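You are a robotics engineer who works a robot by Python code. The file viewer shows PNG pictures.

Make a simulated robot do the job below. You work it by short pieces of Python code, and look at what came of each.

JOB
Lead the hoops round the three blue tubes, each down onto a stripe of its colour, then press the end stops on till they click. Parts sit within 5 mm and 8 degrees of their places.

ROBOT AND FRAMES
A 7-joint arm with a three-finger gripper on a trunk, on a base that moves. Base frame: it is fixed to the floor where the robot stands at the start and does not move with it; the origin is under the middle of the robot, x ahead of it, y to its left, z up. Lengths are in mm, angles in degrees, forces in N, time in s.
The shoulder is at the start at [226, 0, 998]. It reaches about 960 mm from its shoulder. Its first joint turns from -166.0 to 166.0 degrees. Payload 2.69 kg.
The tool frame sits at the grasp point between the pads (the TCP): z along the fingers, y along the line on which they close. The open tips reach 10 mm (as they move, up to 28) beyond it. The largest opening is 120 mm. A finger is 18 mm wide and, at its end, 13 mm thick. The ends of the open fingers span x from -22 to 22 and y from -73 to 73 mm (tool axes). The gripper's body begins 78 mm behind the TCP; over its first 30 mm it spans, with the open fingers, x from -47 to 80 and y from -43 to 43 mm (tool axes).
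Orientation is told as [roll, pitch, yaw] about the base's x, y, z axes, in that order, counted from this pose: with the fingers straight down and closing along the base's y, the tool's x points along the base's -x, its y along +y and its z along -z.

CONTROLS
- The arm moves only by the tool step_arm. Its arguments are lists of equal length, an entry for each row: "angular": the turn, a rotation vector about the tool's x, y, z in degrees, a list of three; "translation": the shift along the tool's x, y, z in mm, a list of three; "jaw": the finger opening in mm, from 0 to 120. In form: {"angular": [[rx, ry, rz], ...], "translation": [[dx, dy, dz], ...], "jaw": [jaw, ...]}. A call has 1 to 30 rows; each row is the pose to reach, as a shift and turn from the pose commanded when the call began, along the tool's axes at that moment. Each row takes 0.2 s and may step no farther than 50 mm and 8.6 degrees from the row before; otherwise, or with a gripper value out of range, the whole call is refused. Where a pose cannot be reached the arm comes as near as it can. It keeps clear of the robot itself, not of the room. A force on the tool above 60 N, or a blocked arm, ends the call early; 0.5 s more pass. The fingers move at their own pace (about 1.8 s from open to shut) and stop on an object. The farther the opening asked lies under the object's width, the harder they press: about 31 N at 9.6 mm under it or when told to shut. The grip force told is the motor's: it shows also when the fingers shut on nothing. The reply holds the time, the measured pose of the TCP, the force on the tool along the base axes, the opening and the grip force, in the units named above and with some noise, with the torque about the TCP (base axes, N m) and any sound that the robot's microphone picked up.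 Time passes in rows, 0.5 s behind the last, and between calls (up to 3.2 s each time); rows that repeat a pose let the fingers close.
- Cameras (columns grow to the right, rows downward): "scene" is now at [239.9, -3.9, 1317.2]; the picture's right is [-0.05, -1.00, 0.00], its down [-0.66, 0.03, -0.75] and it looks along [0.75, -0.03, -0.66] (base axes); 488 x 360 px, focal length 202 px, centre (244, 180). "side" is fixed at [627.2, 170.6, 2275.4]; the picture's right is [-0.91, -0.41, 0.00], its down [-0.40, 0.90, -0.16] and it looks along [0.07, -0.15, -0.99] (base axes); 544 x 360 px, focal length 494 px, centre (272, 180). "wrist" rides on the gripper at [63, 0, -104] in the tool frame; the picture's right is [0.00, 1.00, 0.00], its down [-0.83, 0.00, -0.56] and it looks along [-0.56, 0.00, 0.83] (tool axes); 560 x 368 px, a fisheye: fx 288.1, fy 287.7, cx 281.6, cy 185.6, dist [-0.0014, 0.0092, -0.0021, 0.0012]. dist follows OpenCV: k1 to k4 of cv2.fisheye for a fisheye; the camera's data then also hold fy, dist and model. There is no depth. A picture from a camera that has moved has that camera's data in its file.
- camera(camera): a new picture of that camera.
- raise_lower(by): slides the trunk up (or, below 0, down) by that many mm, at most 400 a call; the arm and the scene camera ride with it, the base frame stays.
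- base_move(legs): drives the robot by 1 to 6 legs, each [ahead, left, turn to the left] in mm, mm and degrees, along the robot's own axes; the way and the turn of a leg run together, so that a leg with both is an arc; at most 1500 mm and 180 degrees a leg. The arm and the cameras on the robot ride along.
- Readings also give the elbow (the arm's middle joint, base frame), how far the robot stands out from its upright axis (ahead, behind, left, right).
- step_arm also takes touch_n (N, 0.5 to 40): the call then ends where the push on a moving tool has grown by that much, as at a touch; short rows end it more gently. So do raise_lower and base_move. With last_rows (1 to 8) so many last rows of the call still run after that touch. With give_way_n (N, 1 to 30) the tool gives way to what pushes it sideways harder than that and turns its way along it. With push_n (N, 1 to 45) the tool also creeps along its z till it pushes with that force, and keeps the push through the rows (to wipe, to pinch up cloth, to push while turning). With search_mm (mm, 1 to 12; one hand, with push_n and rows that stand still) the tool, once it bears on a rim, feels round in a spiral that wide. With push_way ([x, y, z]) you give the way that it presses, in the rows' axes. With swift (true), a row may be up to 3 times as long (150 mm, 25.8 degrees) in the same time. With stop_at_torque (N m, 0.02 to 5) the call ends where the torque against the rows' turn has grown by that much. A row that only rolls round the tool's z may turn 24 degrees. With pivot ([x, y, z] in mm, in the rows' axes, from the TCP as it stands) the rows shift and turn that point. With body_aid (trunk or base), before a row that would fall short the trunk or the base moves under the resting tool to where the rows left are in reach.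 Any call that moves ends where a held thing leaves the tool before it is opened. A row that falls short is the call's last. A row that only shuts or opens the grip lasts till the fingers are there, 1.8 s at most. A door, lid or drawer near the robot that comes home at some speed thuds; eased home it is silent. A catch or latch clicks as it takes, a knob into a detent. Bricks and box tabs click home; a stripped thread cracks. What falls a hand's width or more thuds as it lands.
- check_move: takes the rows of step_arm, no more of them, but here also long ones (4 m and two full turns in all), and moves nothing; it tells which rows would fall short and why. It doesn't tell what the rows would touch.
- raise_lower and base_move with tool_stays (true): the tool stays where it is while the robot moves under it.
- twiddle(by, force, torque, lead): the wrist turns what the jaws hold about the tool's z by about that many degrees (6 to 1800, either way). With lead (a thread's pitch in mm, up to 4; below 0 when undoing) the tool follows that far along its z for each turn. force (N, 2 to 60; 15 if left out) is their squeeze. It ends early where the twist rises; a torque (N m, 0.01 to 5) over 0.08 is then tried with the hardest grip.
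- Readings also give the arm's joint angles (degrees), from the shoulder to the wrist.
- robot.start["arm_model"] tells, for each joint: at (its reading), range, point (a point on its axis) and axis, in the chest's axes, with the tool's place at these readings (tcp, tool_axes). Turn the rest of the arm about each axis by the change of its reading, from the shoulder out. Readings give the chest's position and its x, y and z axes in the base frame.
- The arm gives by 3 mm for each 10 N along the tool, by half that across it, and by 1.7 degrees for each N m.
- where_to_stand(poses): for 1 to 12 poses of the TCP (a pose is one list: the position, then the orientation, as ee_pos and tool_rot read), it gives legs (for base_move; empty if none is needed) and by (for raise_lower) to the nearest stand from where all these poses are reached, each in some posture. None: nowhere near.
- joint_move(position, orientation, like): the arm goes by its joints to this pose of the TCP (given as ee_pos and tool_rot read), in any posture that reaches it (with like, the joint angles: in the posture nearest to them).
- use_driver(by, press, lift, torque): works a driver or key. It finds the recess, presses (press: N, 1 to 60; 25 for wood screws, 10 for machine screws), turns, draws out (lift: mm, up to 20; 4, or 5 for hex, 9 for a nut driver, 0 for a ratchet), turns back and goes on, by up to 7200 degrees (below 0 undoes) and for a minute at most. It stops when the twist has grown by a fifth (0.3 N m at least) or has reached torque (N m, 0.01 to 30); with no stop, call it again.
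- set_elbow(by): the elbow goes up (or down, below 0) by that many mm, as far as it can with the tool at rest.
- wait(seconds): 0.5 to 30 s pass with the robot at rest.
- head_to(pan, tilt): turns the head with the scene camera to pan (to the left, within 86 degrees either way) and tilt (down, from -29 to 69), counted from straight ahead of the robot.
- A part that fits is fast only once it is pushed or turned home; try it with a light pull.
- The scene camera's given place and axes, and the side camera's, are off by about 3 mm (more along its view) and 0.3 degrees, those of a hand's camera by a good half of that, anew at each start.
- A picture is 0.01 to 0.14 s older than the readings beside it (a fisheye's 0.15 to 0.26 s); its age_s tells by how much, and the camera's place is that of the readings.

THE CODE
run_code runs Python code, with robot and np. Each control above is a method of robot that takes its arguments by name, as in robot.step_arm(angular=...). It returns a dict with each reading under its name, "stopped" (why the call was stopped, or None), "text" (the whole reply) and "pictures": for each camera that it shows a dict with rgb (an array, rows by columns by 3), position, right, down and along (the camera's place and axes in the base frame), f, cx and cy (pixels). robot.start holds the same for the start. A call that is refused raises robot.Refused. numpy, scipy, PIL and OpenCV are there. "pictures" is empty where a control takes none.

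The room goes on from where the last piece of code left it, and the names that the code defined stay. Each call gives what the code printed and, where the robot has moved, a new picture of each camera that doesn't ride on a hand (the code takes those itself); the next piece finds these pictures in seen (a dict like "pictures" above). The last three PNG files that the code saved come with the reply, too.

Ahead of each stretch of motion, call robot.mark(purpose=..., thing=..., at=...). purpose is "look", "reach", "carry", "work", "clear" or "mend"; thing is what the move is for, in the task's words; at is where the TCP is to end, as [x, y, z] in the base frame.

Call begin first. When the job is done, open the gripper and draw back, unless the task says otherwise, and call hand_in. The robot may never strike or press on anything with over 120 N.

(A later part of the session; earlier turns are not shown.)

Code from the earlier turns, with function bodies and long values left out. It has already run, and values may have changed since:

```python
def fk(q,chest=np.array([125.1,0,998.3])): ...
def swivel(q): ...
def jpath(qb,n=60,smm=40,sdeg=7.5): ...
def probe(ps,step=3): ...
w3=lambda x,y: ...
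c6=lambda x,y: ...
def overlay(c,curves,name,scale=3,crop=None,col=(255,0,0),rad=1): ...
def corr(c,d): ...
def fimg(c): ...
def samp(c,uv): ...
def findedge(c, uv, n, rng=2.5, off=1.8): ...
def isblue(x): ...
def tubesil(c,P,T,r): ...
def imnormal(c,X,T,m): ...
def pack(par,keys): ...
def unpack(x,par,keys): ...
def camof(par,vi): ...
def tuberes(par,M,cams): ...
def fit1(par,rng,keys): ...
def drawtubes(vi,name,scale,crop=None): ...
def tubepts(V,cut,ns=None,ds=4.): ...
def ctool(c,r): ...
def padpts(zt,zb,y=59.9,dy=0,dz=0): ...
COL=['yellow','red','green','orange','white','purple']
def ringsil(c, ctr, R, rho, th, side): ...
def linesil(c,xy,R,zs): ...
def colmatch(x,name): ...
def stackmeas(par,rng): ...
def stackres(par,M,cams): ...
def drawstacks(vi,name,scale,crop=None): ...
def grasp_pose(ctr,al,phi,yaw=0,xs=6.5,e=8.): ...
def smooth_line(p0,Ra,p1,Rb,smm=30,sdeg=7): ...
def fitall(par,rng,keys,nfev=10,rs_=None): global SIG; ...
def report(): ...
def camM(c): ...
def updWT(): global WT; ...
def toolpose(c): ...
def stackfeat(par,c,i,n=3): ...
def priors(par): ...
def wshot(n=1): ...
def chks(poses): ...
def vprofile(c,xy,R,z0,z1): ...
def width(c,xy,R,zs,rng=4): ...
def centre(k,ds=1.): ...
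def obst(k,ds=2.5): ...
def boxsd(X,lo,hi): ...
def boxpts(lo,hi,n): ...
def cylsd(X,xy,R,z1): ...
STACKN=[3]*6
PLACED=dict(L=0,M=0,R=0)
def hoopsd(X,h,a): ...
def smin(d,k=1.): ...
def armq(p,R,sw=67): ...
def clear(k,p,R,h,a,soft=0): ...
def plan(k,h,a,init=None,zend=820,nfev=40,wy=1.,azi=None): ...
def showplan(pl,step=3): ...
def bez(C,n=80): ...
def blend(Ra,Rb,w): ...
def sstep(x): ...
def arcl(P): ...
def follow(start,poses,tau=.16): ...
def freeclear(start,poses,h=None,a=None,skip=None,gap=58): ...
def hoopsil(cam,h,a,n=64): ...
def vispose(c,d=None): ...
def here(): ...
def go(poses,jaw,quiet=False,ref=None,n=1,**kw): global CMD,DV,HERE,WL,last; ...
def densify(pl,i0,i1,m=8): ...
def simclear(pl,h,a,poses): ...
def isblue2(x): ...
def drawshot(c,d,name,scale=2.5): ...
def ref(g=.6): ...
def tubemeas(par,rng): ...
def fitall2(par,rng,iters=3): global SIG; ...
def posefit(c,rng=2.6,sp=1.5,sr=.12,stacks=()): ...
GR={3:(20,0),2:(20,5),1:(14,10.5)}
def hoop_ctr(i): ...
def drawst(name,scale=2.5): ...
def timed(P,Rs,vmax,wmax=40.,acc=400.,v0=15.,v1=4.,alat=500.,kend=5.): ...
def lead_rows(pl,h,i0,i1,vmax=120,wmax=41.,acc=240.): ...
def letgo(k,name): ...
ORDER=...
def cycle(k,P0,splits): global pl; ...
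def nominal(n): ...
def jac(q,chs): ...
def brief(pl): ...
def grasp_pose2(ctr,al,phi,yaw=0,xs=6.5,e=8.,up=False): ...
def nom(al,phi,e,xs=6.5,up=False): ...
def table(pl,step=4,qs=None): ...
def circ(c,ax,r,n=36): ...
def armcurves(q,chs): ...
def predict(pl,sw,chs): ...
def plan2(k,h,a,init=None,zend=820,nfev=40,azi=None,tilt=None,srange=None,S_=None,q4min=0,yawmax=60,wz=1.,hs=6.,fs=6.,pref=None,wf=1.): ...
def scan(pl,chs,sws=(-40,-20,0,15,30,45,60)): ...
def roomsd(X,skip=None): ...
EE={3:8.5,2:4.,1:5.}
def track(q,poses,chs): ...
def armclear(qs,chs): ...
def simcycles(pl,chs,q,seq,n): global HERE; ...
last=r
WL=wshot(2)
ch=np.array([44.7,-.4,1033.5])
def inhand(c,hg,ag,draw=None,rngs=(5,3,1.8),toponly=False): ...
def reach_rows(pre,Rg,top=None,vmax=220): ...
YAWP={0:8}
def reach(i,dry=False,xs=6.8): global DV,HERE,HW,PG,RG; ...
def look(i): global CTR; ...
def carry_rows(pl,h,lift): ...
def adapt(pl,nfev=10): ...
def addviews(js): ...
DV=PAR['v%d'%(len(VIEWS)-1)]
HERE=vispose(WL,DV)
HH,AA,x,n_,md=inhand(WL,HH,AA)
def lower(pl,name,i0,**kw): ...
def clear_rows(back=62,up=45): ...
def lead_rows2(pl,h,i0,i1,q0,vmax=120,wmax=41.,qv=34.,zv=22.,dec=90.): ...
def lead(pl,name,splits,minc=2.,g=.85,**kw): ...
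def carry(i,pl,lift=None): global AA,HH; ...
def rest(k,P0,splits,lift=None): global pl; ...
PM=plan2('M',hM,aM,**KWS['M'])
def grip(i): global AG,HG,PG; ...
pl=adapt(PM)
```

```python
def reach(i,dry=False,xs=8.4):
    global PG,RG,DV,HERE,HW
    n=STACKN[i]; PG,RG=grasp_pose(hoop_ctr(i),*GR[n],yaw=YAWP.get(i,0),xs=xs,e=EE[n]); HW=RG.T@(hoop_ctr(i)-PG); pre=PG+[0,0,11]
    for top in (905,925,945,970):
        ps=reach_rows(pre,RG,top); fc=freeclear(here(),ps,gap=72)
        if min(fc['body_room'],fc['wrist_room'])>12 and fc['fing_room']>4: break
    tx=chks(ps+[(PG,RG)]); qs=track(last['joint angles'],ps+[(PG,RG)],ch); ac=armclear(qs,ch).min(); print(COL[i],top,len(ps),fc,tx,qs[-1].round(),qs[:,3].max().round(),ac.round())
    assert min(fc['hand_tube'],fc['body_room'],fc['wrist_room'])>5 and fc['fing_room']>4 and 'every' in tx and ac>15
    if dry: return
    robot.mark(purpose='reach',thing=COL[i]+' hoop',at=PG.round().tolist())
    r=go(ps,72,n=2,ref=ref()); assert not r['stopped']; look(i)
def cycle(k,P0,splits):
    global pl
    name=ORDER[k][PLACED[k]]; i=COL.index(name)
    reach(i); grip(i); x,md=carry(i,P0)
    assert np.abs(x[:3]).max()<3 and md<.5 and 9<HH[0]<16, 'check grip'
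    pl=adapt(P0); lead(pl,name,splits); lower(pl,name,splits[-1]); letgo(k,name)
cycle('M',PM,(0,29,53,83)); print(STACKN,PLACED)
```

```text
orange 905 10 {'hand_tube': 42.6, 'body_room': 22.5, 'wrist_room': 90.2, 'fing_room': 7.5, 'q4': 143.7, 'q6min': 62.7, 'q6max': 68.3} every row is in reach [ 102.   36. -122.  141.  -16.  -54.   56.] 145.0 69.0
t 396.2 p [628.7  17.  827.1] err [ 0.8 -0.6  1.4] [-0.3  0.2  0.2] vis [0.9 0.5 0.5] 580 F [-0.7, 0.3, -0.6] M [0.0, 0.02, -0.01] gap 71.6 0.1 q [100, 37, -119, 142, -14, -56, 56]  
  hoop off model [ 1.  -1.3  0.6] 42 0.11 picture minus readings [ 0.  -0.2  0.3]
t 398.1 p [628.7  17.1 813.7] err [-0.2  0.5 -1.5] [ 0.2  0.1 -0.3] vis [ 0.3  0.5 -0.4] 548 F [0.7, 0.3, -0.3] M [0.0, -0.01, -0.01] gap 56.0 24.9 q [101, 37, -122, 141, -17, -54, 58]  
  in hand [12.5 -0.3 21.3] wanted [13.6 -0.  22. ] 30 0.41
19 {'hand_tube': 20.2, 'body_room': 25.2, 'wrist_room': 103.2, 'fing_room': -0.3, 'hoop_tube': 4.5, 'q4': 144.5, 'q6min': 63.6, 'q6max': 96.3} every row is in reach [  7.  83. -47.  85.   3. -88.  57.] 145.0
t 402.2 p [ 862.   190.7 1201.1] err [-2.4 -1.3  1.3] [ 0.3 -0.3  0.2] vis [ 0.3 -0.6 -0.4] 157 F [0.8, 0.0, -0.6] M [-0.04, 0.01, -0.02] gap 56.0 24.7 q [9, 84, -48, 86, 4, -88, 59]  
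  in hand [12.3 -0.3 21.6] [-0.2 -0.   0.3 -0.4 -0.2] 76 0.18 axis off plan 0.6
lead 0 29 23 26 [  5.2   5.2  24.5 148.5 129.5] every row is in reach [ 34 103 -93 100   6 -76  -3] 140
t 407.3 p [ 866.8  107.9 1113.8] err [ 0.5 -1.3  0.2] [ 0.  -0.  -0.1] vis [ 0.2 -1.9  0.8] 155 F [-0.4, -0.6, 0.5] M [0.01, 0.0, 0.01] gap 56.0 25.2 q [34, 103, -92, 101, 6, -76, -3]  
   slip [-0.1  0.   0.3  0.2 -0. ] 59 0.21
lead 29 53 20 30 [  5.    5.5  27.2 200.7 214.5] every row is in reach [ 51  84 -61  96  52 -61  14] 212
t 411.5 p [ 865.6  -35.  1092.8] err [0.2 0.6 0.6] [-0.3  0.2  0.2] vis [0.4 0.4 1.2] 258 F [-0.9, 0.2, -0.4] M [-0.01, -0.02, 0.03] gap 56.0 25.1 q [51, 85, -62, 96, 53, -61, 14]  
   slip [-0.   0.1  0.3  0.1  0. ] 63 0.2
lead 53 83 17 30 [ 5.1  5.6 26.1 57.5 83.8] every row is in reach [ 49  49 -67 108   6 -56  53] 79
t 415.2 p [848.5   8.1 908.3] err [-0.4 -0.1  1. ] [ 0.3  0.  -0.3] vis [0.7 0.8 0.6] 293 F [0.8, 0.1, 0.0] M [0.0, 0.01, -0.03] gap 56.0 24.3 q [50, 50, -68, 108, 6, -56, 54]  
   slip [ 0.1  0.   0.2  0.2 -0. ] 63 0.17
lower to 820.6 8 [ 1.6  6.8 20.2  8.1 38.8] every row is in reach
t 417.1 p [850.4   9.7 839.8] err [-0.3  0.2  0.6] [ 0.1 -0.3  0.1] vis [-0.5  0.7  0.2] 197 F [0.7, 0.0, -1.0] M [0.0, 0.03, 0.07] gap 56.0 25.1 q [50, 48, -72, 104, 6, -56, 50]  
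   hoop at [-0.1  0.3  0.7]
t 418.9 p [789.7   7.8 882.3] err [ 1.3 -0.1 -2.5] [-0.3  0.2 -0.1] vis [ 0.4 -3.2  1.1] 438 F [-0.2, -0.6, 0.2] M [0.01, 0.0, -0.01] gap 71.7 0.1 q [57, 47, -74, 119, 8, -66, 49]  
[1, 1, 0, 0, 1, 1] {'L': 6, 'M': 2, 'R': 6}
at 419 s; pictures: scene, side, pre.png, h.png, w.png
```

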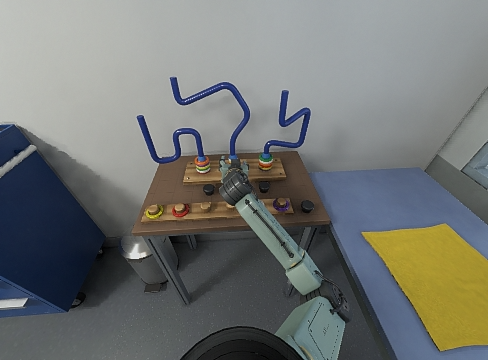

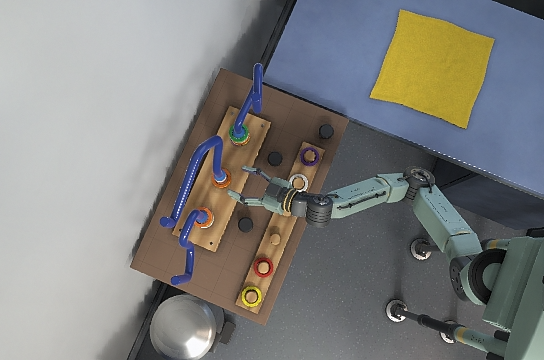

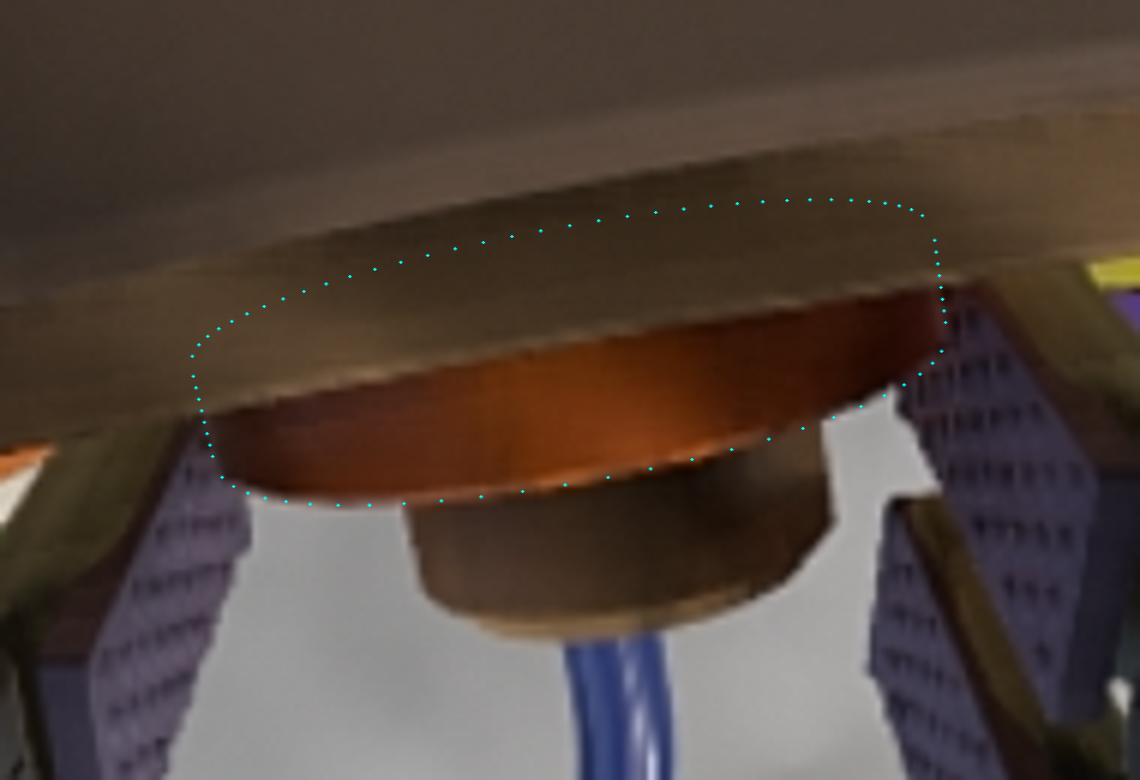

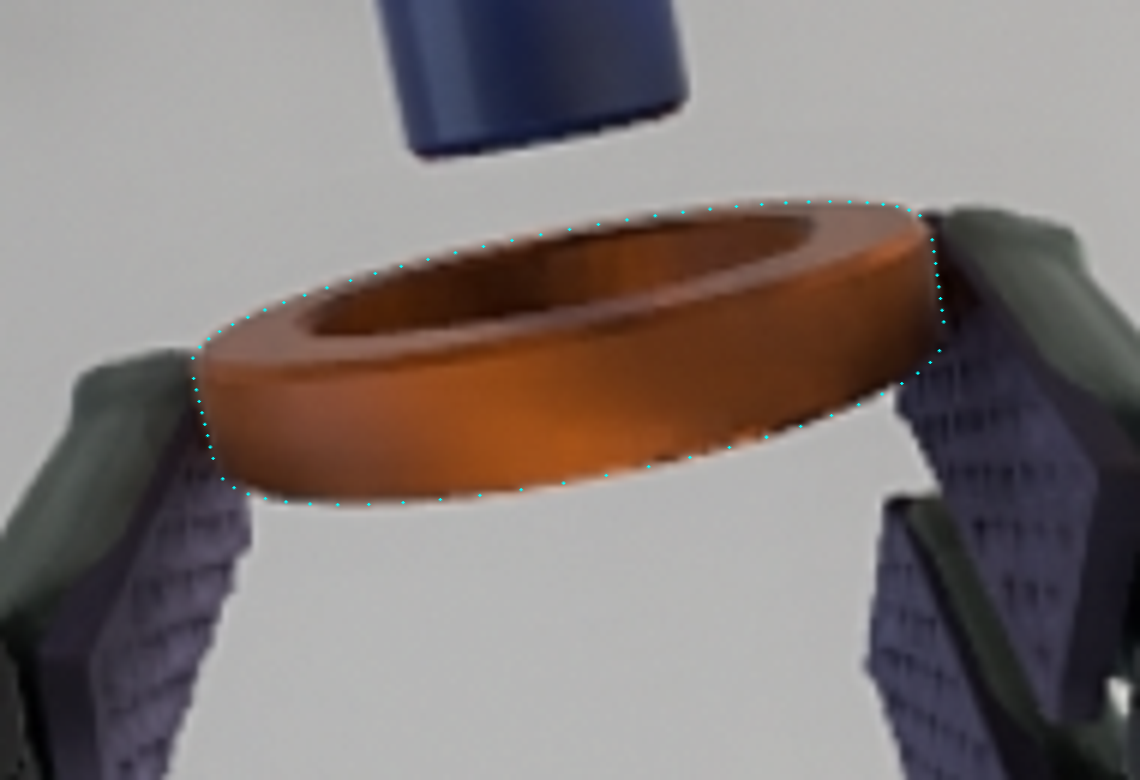

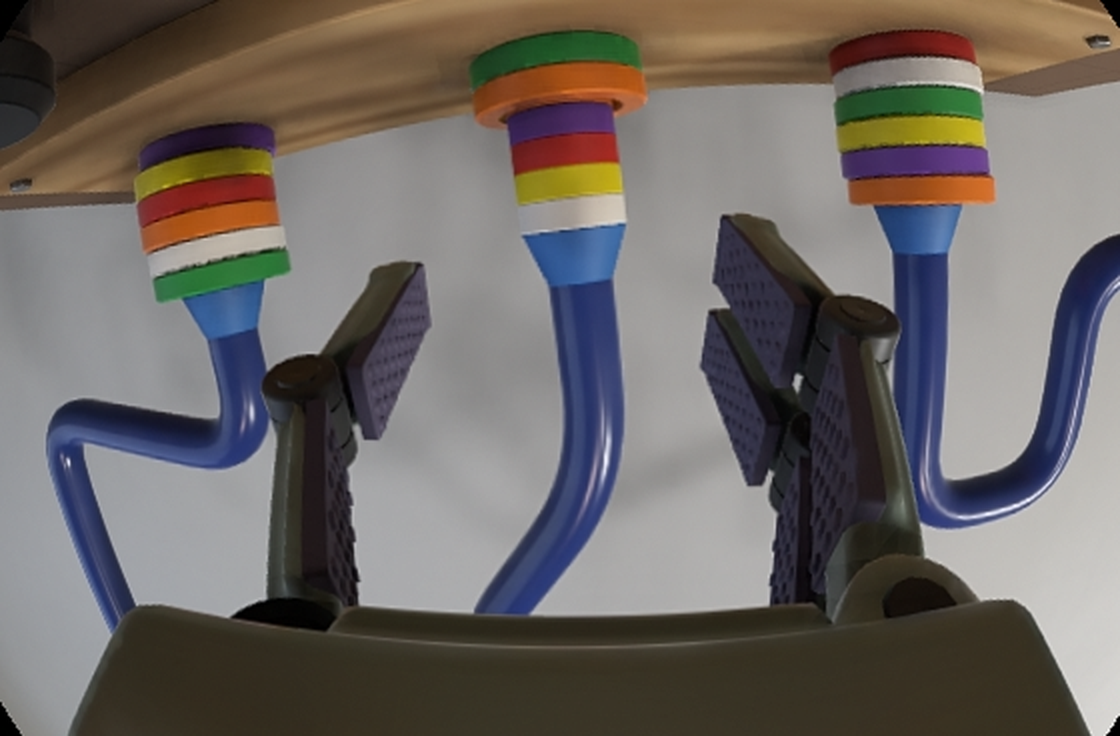

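```python
print(last['elbow'],last['chest position'] if 'chest position' in last else '')
reach(5,dry=True)
out=simcycles(PM,ch,last['joint angles'],[COL.index(c) for c in ORDER['M'][2:]],1)
for o in out: print(fk(o[0][-1],ch)[2][3].round())
```

```text
[322.5, -210.0, 796.2] [47.1, 0.1, 1034.3]
purple 905 12 {'hand_tube': 42.2, 'body_room': 22.6, 'wrist_room': 88.5, 'fing_room': 7.5, 'q4': 136.6, 'q6min': 30.2, 'q6max': 62.8} every row is in reach [ 120.   40. -107.  133.   27.  -35.   25.] 137.0 52.0
pur peg [ 121   40 -108  133   27  -35   25] tip [ 12  89 -55  85  11 -87  65] end [ 53  58 -82 104   6 -54  63] err [0. 0. 0.] lim [] arm clr 39.0
red peg [  47   44 -108  132  -32  -87   81] tip [  8  84 -48  85   4 -88  58] end [ 50  47 -71 104   5 -55  49] err [0. 0. 0.] lim [] arm clr 49.0
yel peg [ 26  32 -91 122 -39 -87  73] tip [  3  79 -40  85  -3 -88  52] end [ 41  35 -55 104   4 -56  34] err [0. 0. 0.] lim [] arm clr 37.0
whi peg [ 77 -21 -50 139  29 -60 -29] tip [  7  83 -47  85   3 -88  57] end [ 49  45 -69 104   5 -55  47] err [0. 0. 0.] lim [] arm clr 47.0
[  59. -211.  752.]
[ 336. -156.  768.]
[331. -52. 728.]
[146. 111. 689.]
at 419 s; pictures: scene, side
```

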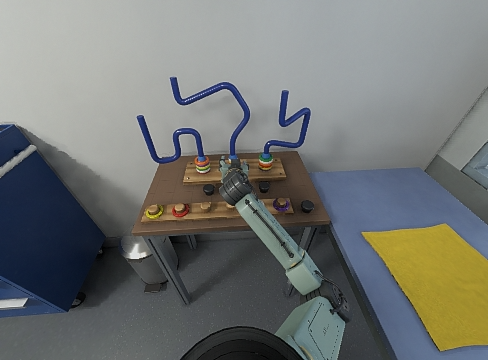

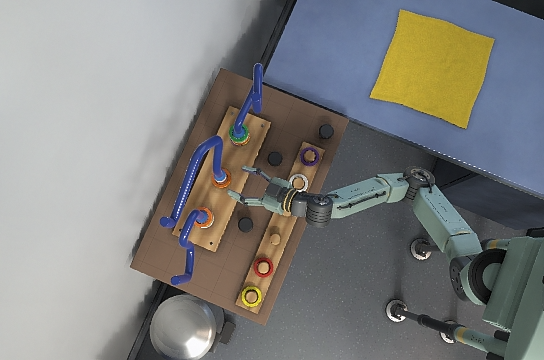

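```python
cycle('M',PM,(0,29,53,83)); print(STACKN,PLACED,last['elbow'])
```

```text
purple 905 12 {'hand_tube': 42.2, 'body_room': 22.6, 'wrist_room': 88.5, 'fing_room': 7.5, 'q4': 136.6, 'q6min': 30.2, 'q6max': 62.8} every row is in reach [ 120.   40. -107.  133.   27.  -35.   25.] 137.0 52.0
t 421.5 p [ 632.2 -161.8  827.9] err [-0.5  0.6  2.3] [-0.2  0.  -0. ] vis [0.9 1.7 1.3] 681 F [-0.2, 0.6, 0.2] M [-0.01, 0.03, 0.0] gap 71.7 0.1 q [119, 42, -106, 134, 26, -36, 28]  
  hoop off model [-0.2  0.3  0.9] 40 0.15 picture minus readings [-0.3  0.2  1.6]
t 423.7 p [ 632.2 -161.4  815.5] err [-0.3  0.4 -0.2] [0. 0. 0.] vis [-0.4  0.1 -0.1] 639 F [-0.4, -1.0, 0.0] M [0.0, 0.02, 0.0] gap 55.9 24.4 q [118, 46, -108, 133, 21, -32, 35]  
  in hand [13.4 -0.5 22.4] wanted [13.6 -0.  22. ] 34 0.33
21 {'hand_tube': 20.7, 'body_room': 21.9, 'wrist_room': 101.1, 'fing_room': 1.5, 'hoop_tube': 6.0, 'q4': 138.1, 'q6min': 29.3, 'q6max': 93.8} every row is in reach [ 14.  91. -58.  85.  14. -87.  68.] 138.0
t 428.1 p [ 862.6  191.4 1200.1] err [-1.  -0.6 -0.8] [ 0.3 -0.1  0.1] vis [-0.3  0.7 -0.4] 159 F [0.2, 0.1, -0.1] M [0.01, -0.01, 0.0] gap 55.9 24.0 q [14, 92, -59, 85, 14, -86, 68]  
  in hand [13.2 -0.5 22.5] [-0.2 -0.2  0.2 -0.2 -0.3] 75 0.24 axis off plan 0.4
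lead 0 29 24 26 [  5.2   5.4  24.6 145.6 125.7] every row is in reach [  32  116 -104  100   13  -74   10] 136
t 433.2 p [ 866.9  109.1 1112.6] err [ 1.4 -1.  -0.6] [-0.3 -0.1  0.1] vis [ 2.  -0.6  0.6] 150 F [-0.2, -0.1, 0.0] M [-0.02, 0.02, -0.01] gap 55.9 24.0 q [34, 107, -96, 101, 8, -75, 0]  
   slip [-0.2  0.   0.7  0.4 -0.1] 64 0.2
lead 29 53 19 30 [  4.8   5.9  28.4 200.1 214. ] every row is in reach [ 53  88 -66  97  52 -57  19] 226
t 437.5 p [ 863.8  -34.9 1094. ] err [-0.6  0.1  1. ] [-0.2  0.1 -0.1] vis [-0.1 -0.8  0.8] 246 F [0.2, -0.1, -0.3] M [0.01, 0.01, -0.04] gap 55.9 24.3 q [52, 85, -63, 97, 50, -61, 17]  
   slip [0.1 0.  0.  0.3 0. ] 62 0.16
lead 53 83 17 30 [ 5.   5.9 27.2 58.1 83.6] every row is in reach [ 50  50 -68 108   6 -55  53] 80
t 441.1 p [848.2   9.6 909.6] err [0.  1.3 1.4] [ 0.5  0.2 -0. ] vis [0.2 0.6 0.1] 304 F [-0.3, -0.5, -0.7] M [-0.02, -0.01, 0.0] gap 55.9 24.1 q [50, 50, -68, 108, 6, -56, 54]  
   slip [ 0.1 -0.  -0.   0.3 -0.1] 65 0.22
lower to 827.6 7 [ 1.7  7.6 23.9 13.  40.6] every row is in reach
t 442.9 p [848.6   8.8 846.6] err [-0.9 -0.6 -0.3] [-0.2 -0.4 -0. ] vis [0.6 0.4 0.4] 212 F [0.4, -0.2, 2.1] M [0.01, -0.08, -0.01] gap 55.9 24.0 q [51, 47, -72, 105, 4, -55, 51]  
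   hoop at [-0.8 -0.7 -0.2]
t 444.7 p [789.6   8.4 889.8] err [ 3.   1.2 -1.8] [-0.   0.2  0.1] vis [ 0.1 -3.2  2. ] 464 F [-0.1, 0.2, 0.1] M [0.0, 0.0, -0.01] gap 72.0 0.1 q [57, 47, -74, 120, 7, -65, 50]  
[1, 1, 0, 0, 1, 0] {'L': 6, 'M': 3, 'R': 6} [320.2, -207.9, 793.1]
at 445 s; pictures: scene, side, pre.png, h.png, w.png
```

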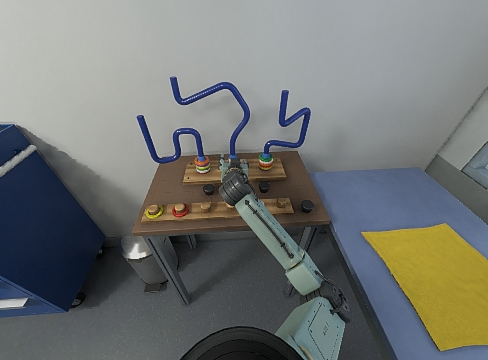

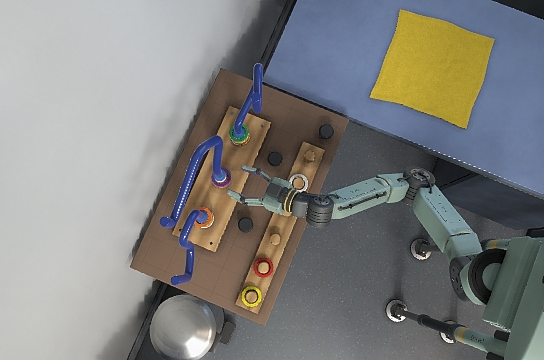

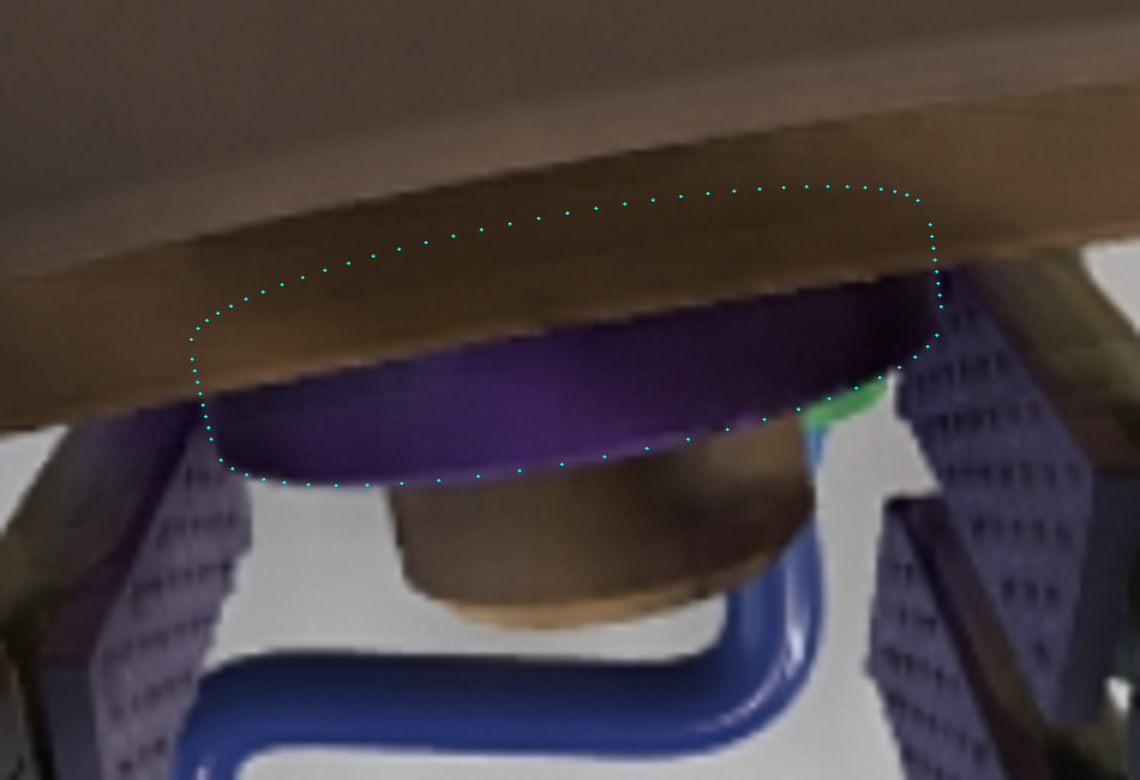

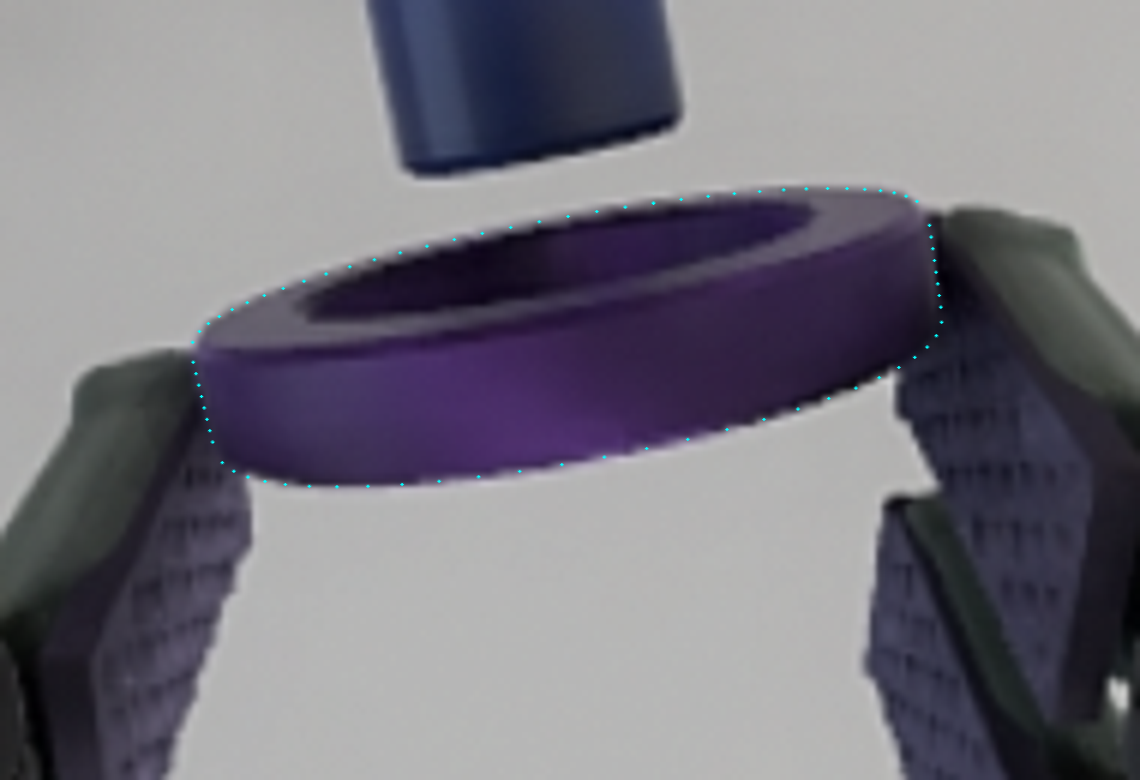

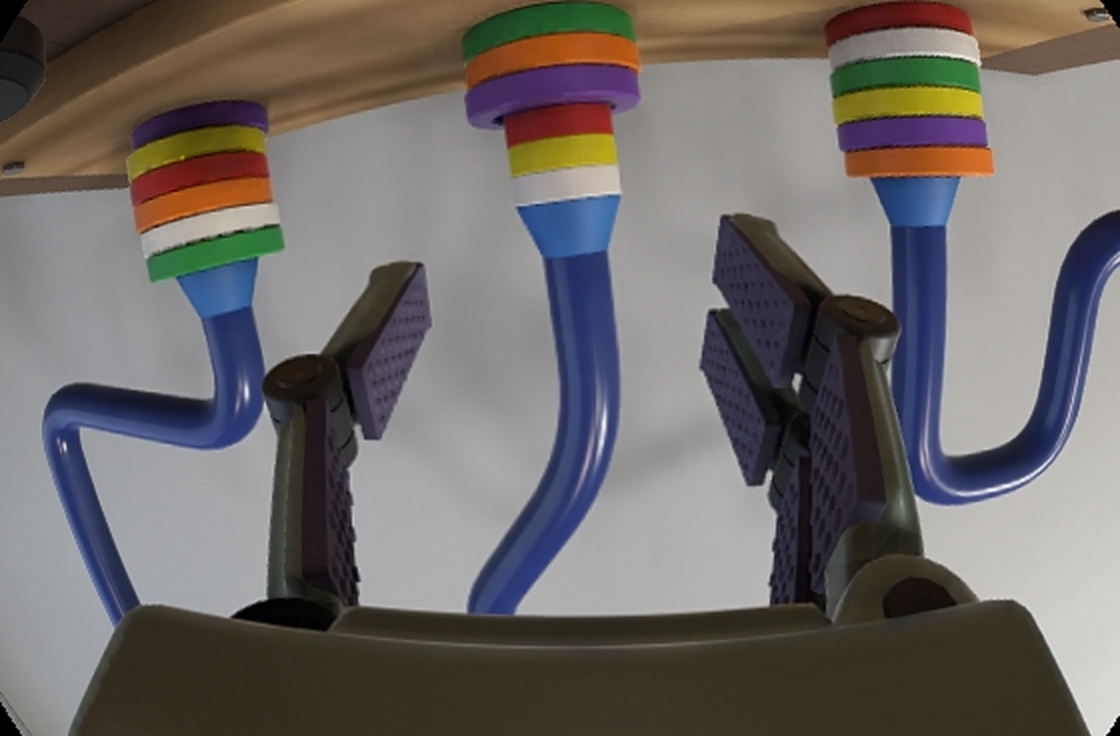

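```python
cycle('M',PM,(0,29,53,83)); print(STACKN,PLACED,last['elbow'])
```

```text
red 905 12 {'hand_tube': 42.9, 'body_room': 21.9, 'wrist_room': 91.0, 'fing_room': 7.5, 'q4': 136.6, 'q6min': 61.7, 'q6max': 95.6} every row is in reach [  54.   30. -106.  132.  -37.  -78.   68.] 137.0 83.0
t 447.4 p [623.1 197.9 827.3] err [-0.7 -0.   1.6] [-0.1  0.3  0. ] vis [ 0.8 -0.3  0.6] 744 F [0.4, 0.3, 0.1] M [-0.01, 0.02, -0.01] gap 72.0 0.1 q [52, 31, -104, 134, -35, -81, 67]  
  hoop off model [1.3 0.5 0.4] 38 0.14 picture minus readings [0.2 0.5 0.3]
t 449.3 p [624.7 198.8 815. ] err [-0.4  0.1 -0.1] [-0.1 -0.2 -0. ] vis [ 1.7  0.4 -0.3] 663 F [-0.7, 0.3, -0.1] M [-0.02, 0.01, 0.02] gap 55.9 25.0 q [54, 31, -106, 132, -36, -79, 69]  
  in hand [13.5 -0.5 21.6] wanted [13.6 -0.  22. ] 34 0.27
18 {'hand_tube': 20.7, 'body_room': 29.1, 'wrist_room': 107.0, 'fing_room': 1.2, 'hoop_tube': 3.7, 'q4': 134.9, 'q6min': 86.4, 'q6max': 100.8} every row is in reach [  4.  80. -41.  85.  -3. -88.  52.] 135.0
t 453.1 p [ 864.3  190.  1200.7] err [ 0.  -1.9 -0.2] [ 0.1 -0.1  0.1] vis [0.7 0.3 0.5] 155 F [0.3, 0.1, -0.3] M [-0.02, -0.02, 0.02] gap 55.9 25.2 q [5, 80, -42, 85, -1, -88, 53]  
  in hand [13.6 -0.5 21. ] [ 0.1 -0.2 -0.6 -0.2 -0.2] 72 0.19 axis off plan 0.1
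lead 0 29 24 26 [  5.    5.1  23.3 144.5 124.2] every row is in reach [ 33  95 -86 100   2 -76 -12] 123
t 458.2 p [ 867.2  110.  1111.1] err [ 0.2 -0.3 -2.1] [ 0.2 -0.  -0. ] vis [ 0.3 -0.3  1. ] 150 F [0.5, -0.2, 0.0] M [-0.03, 0.02, -0.01] gap 55.9 24.1 q [34, 94, -86, 101, 1, -76, -12]  
   slip [-0.1 -0.   0.5  0.2  0. ] 64 0.19
lead 29 53 20 30 [  5.    5.4  26.9 200.1 214.7] every row is in reach [ 45  76 -51  96  46 -68   6] 175
t 462.7 p [ 866.   -34.7 1094.7] err [-0.3  0.2  1.7] [-0.1  0.3 -0.1] vis [-0.4  0.4 -0.3] 246 F [-0.1, -0.1, -0.4] M [-0.02, -0.01, 0.02] gap 55.9 24.7 q [46, 76, -52, 96, 47, -68, 7]  
   slip [-0.  -0.1  0.2  0.1 -0. ] 65 0.21
lead 53 83 17 30 [ 5.   5.5 25.8 57.2 83.6] every row is in reach [ 43  41 -56 108   6 -56  41] 65
t 466.4 p [849.    8.3 909. ] err [-0.7  0.1  0.6] [ 0.1 -0.3 -0. ] vis [ 0.1 -0.2  0.9] 293 F [-0.8, 0.6, 0.1] M [-0.01, 0.02, -0.01] gap 55.9 25.2 q [43, 40, -55, 108, 5, -56, 40]  
   slip [0.1 0.  0.1 0.1 0. ] 66 0.2
lower to 837.5 6 [ 1.9  8.6 24.7 20.3 45.6] every row is in reach
t 467.9 p [850.6   9.7 858.2] err [-0.1  0.6  1.7] [ 0.3 -0.2  0.1] vis [0.3 2.1 0.6] 239 F [0.2, 0.5, 1.7] M [0.02, -0.06, 0.03] gap 55.9 24.6 q [44, 37, -58, 106, 4, -55, 39]  
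   hoop at [-0.   0.8  1.8]
t 469.7 p [789.9   7.  893.4] err [ 1.2 -0.6 -1.6] [-0.1  0.6  0.1] vis [-1.7 -1.   1.1] 476 F [0.4, -0.2, 0.8] M [-0.03, 0.0, 0.02] gap 71.5 0.1 q [49, 35, -60, 120, 6, -65, 36]  
[1, 0, 0, 0, 1, 0] {'L': 6, 'M': 4, 'R': 6} [310.7, -142.7, 746.1]
at 470 s; pictures: scene, side, pre.png, h.png, w.png
```

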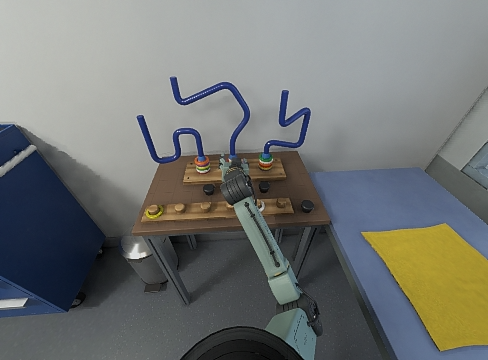

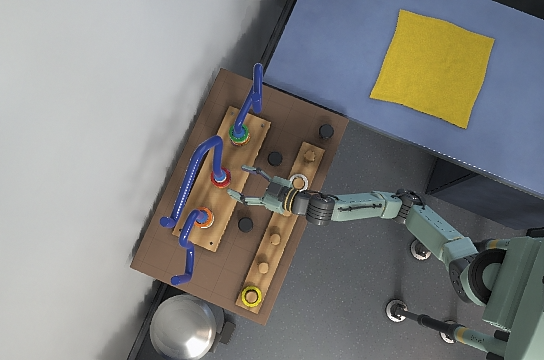

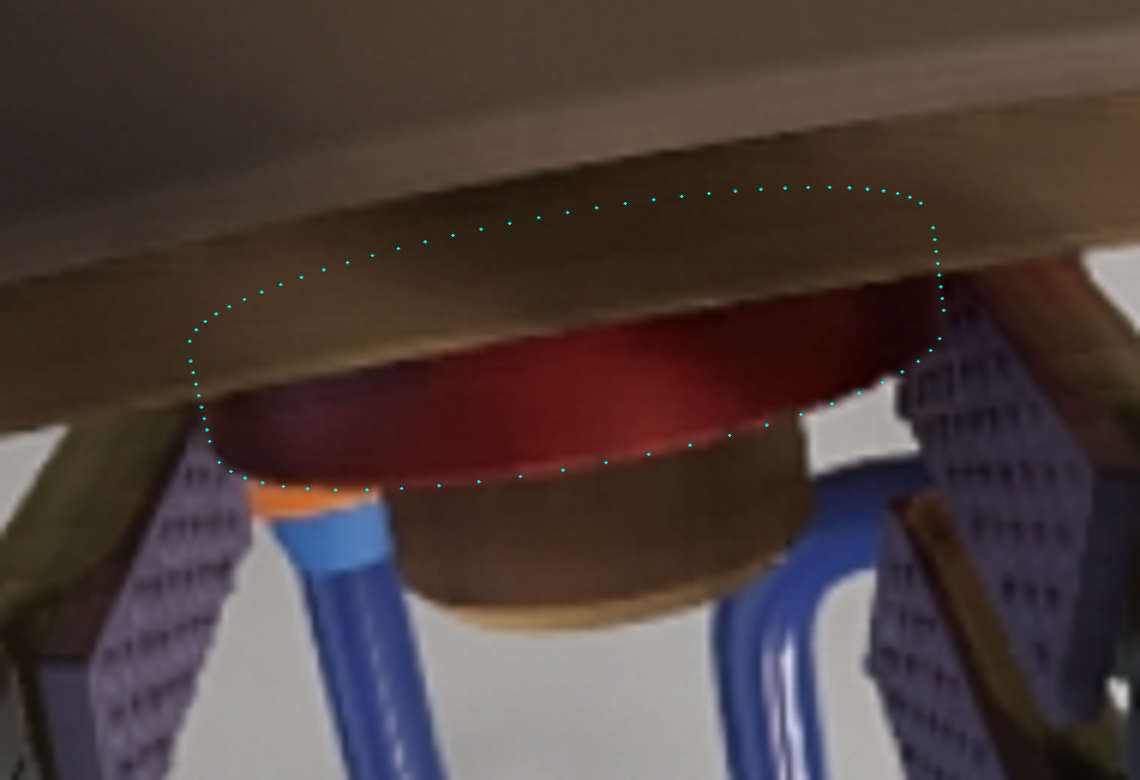

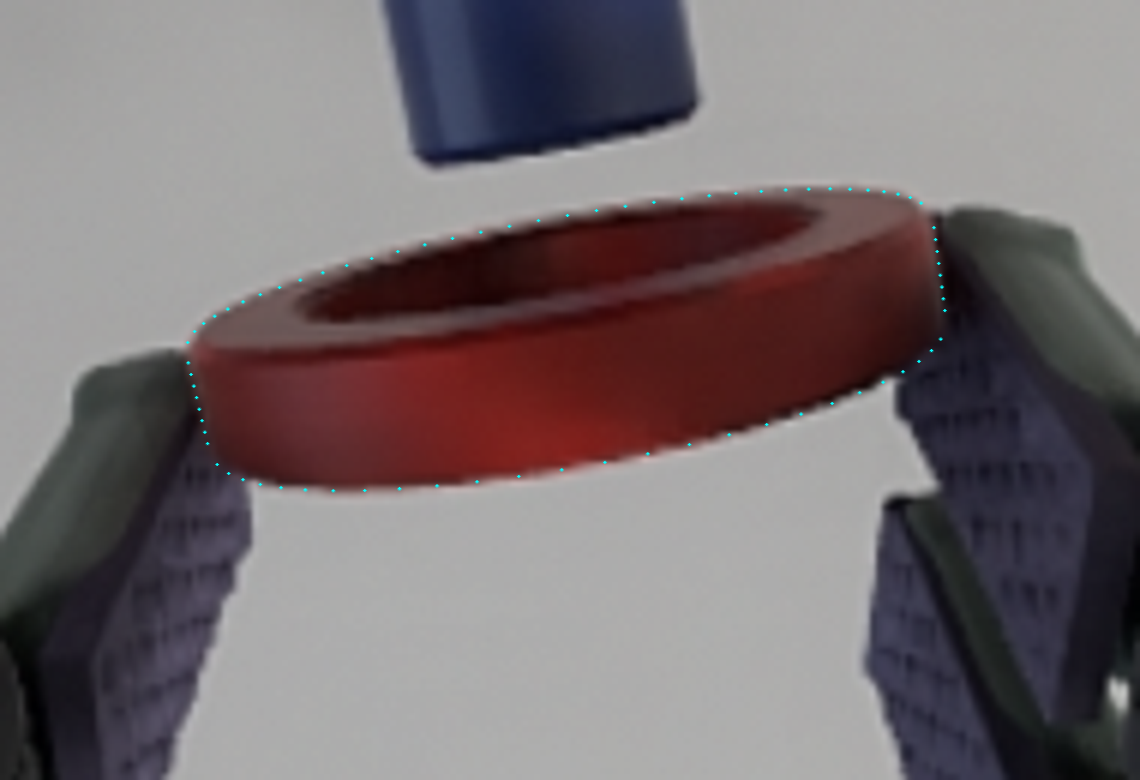

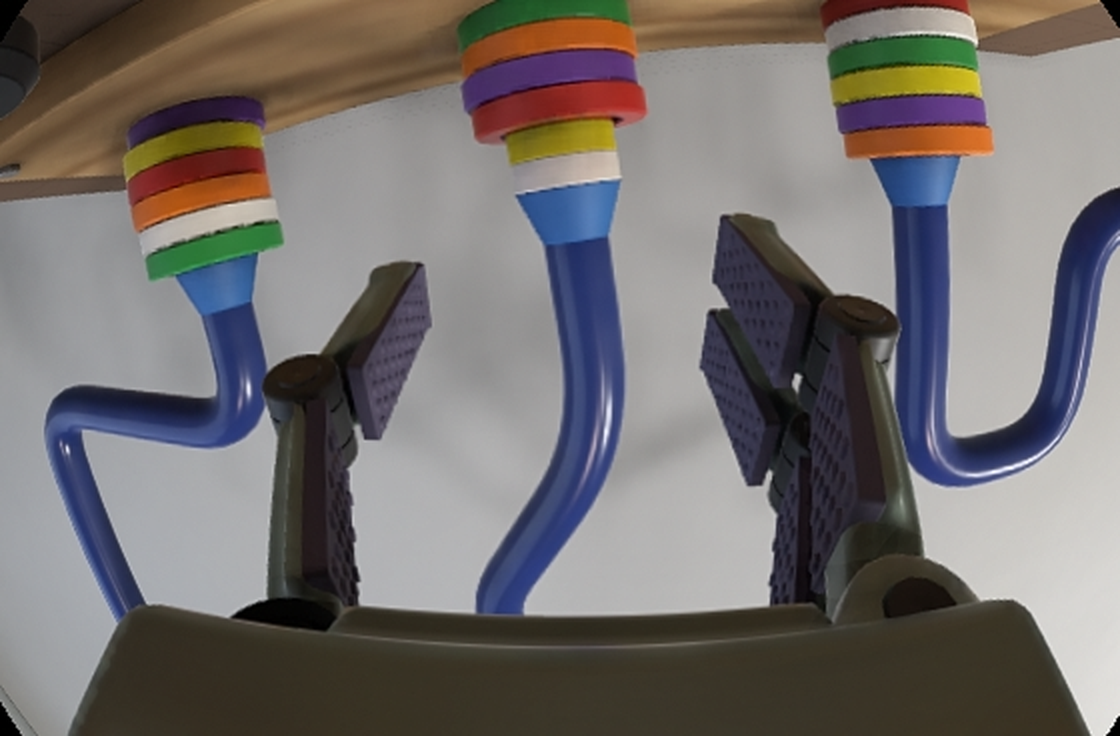

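```python
seq=[COL.index(c) for c in ORDER['M'][4:]]
out=simcycles(PM,ch,last['joint angles'],seq,1)
for o in out: print(fk(o[0][-1],ch)[2][3].round(), 'max dq per row',np.abs(np.diff(o[0],axis=0)).max(0).round(),np.abs(np.diff(o[1],axis=0)).max(0).round())
```

```text
yel peg [ 24  18 -82 122 -46 -78  63] tip [  0  77 -34  85  -8 -88  48] end [ 33  30 -43 104   3 -57  26] err [0. 0. 0.] lim [] arm clr 33.0
whi peg [ 57 -15 -35 139  28 -56 -20] tip [  3  79 -39  85  -4 -88  51] end [ 40  35 -53 104   4 -56  33] err [0. 0. 0.] lim [] arm clr 36.0
[267. -16. 693.] max dq per row [6. 2. 2. 4. 7. 3. 4.] [4. 6. 6. 7. 5. 4. 2.]
[125.  67. 679.] max dq per row [ 5.  9.  2.  6.  6.  3. 10.] [ 6. 10.  4.  8.  6.  6. 12.]
at 470 s; pictures: none, as the robot has not moved
```

```python
cycle('M',PM,(0,29,53,83)); print(STACKN,PLACED,last['elbow'])
```

```text
yellow 905 14 {'hand_tube': 41.9, 'body_room': 23.2, 'wrist_room': 93.0, 'fing_room': 7.6, 'q4': 133.6, 'q6min': 60.7, 'q6max': 92.4} every row is in reach [ 38.  11. -88. 126. -39. -66.  52.] 134.0 95.0
t 472.7 p [622.6 286.3 823.9] err [ 0.3  1.  -1.8] [-0.2  0.  -0.2] vis [ 0.4 -0.3  0.8] 744 F [-0.8, -0.5, -0.2] M [-0.01, -0.04, 0.01] gap 71.5 0.1 q [34, 13, -85, 127, -38, -68, 52]  
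  hoop off model [0.7 0.5 0.4] 42 0.18 picture minus readings [-0.1  0.4  0.5]
t 474.6 p [623.4 286.3 814.3] err [ 0.4  0.1 -0.8] [-0.2 -0.  -0.1] vis [ 0.5 -0.3  0.7] 663 F [0.1, -0.1, -0.8] M [0.02, 0.02, -0.03] gap 57.2 28.5 q [37, 11, -87, 126, -39, -66, 52]  
  in hand [13.5 -0.2 20.4] wanted [13.6 -0.  22. ] 33 0.31
18 {'hand_tube': 20.7, 'body_room': 24.8, 'wrist_room': 105.7, 'fing_room': 0.5, 'hoop_tube': 4.1, 'q4': 128.6, 'q6min': 86.2, 'q6max': 99.4} every row is in reach [  0.  77. -35.  84.  -7. -87.  48.] 129.0
t 478.4 p [ 865.   191.1 1201. ] err [-0.5 -0.6  0.4] [ 0.  -0.1  0.3] vis [ 1.1 -0.9 -2.2] 153 F [0.7, 0.8, -0.6] M [0.03, -0.01, -0.01] gap 57.2 27.9 q [0, 77, -35, 85, -7, -87, 48]  
  in hand [13.  -0.3 21.1] [-0.5  0.   0.7 -0.4 -0.2] 75 0.3 axis off plan 0.4
lead 0 29 23 26 [  4.9   5.3  23.8 146.9 127.5] every row is in reach [ 32  86 -78 100  -4 -76 -21] 104
t 483.3 p [ 867.7  111.6 1112.3] err [ 0.9  1.7 -1.2] [ 0.1 -0.2 -0.1] vis [ 0.4  0.9 -0.9] 149 F [1.1, -0.2, -0.5] M [-0.05, -0.03, 0.01] gap 57.2 28.3 q [32, 87, -79, 100, -4, -76, -21]  
   slip [ 0.  -0.1  0.2  0.3  0. ] 60 0.18
lead 29 53 20 30 [  5.1   5.4  26.8 200.1 214.4] every row is in reach [ 38  69 -41  96  40 -75  -1] 137
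t 487.6 p [ 864.7  -37.2 1093.7] err [-1.5 -2.   1.1] [-0.2  0.4 -0.2] vis [-0.7  0.9 -1.2] 253 F [0.5, 0.3, -0.6] M [-0.01, 0.02, -0.01] gap 57.2 28.4 q [39, 70, -41, 96, 40, -75, 0]  
   slip [ 0.2  0.  -0.1  0.1  0.2] 60 0.26
lead 53 83 17 30 [ 5.   5.5 25.6 57.5 84.3] every row is in reach [ 34  34 -42 108   5 -57  31] 58
t 491.2 p [851.3   8.3 907.6] err [ 1.7  0.3 -0.3] [ 0.4 -0.3 -0.1] vis [ 1.4 -0.8  0.2] 284 F [0.4, -0.6, 0.2] M [-0.03, 0.0, -0.01] gap 57.2 28.0 q [33, 34, -42, 108, 5, -57, 31]  
   slip [ 0.1 -0.   0.1  0.3  0.1] 65 0.24
lower to 848.2 5 [ 2.  10.  25.1 28.6 52.3] every row is in reach
t 492.6 p [849.7   8.7 866.3] err [-0.5 -0.1  0. ] [0.1 0.2 0.1] vis [-0.6 -0.3  0.2] 253 F [-0.4, 0.5, -0.2] M [-0.01, 0.01, 0.01] gap 57.2 28.1 q [34, 31, -43, 106, 4, -56, 28]  
   hoop at [-0.6 -0.1 -0. ]
t 494.4 p [788.3   6.5 894.7] err [ 0.6  0.  -0.3] [-0.   0.1  0.1] vis [-0.3 -1.1  1.7] 493 F [0.7, -0.5, 0.9] M [0.01, -0.01, -0.02] gap 71.7 0.1 q [38, 26, -45, 120, 4, -65, 26]  
[0, 0, 0, 0, 1, 0] {'L': 6, 'M': 5, 'R': 6} [301.8, -92.3, 723.8]
at 494 s; pictures: scene, side, pre.png, h.png, w.png
```

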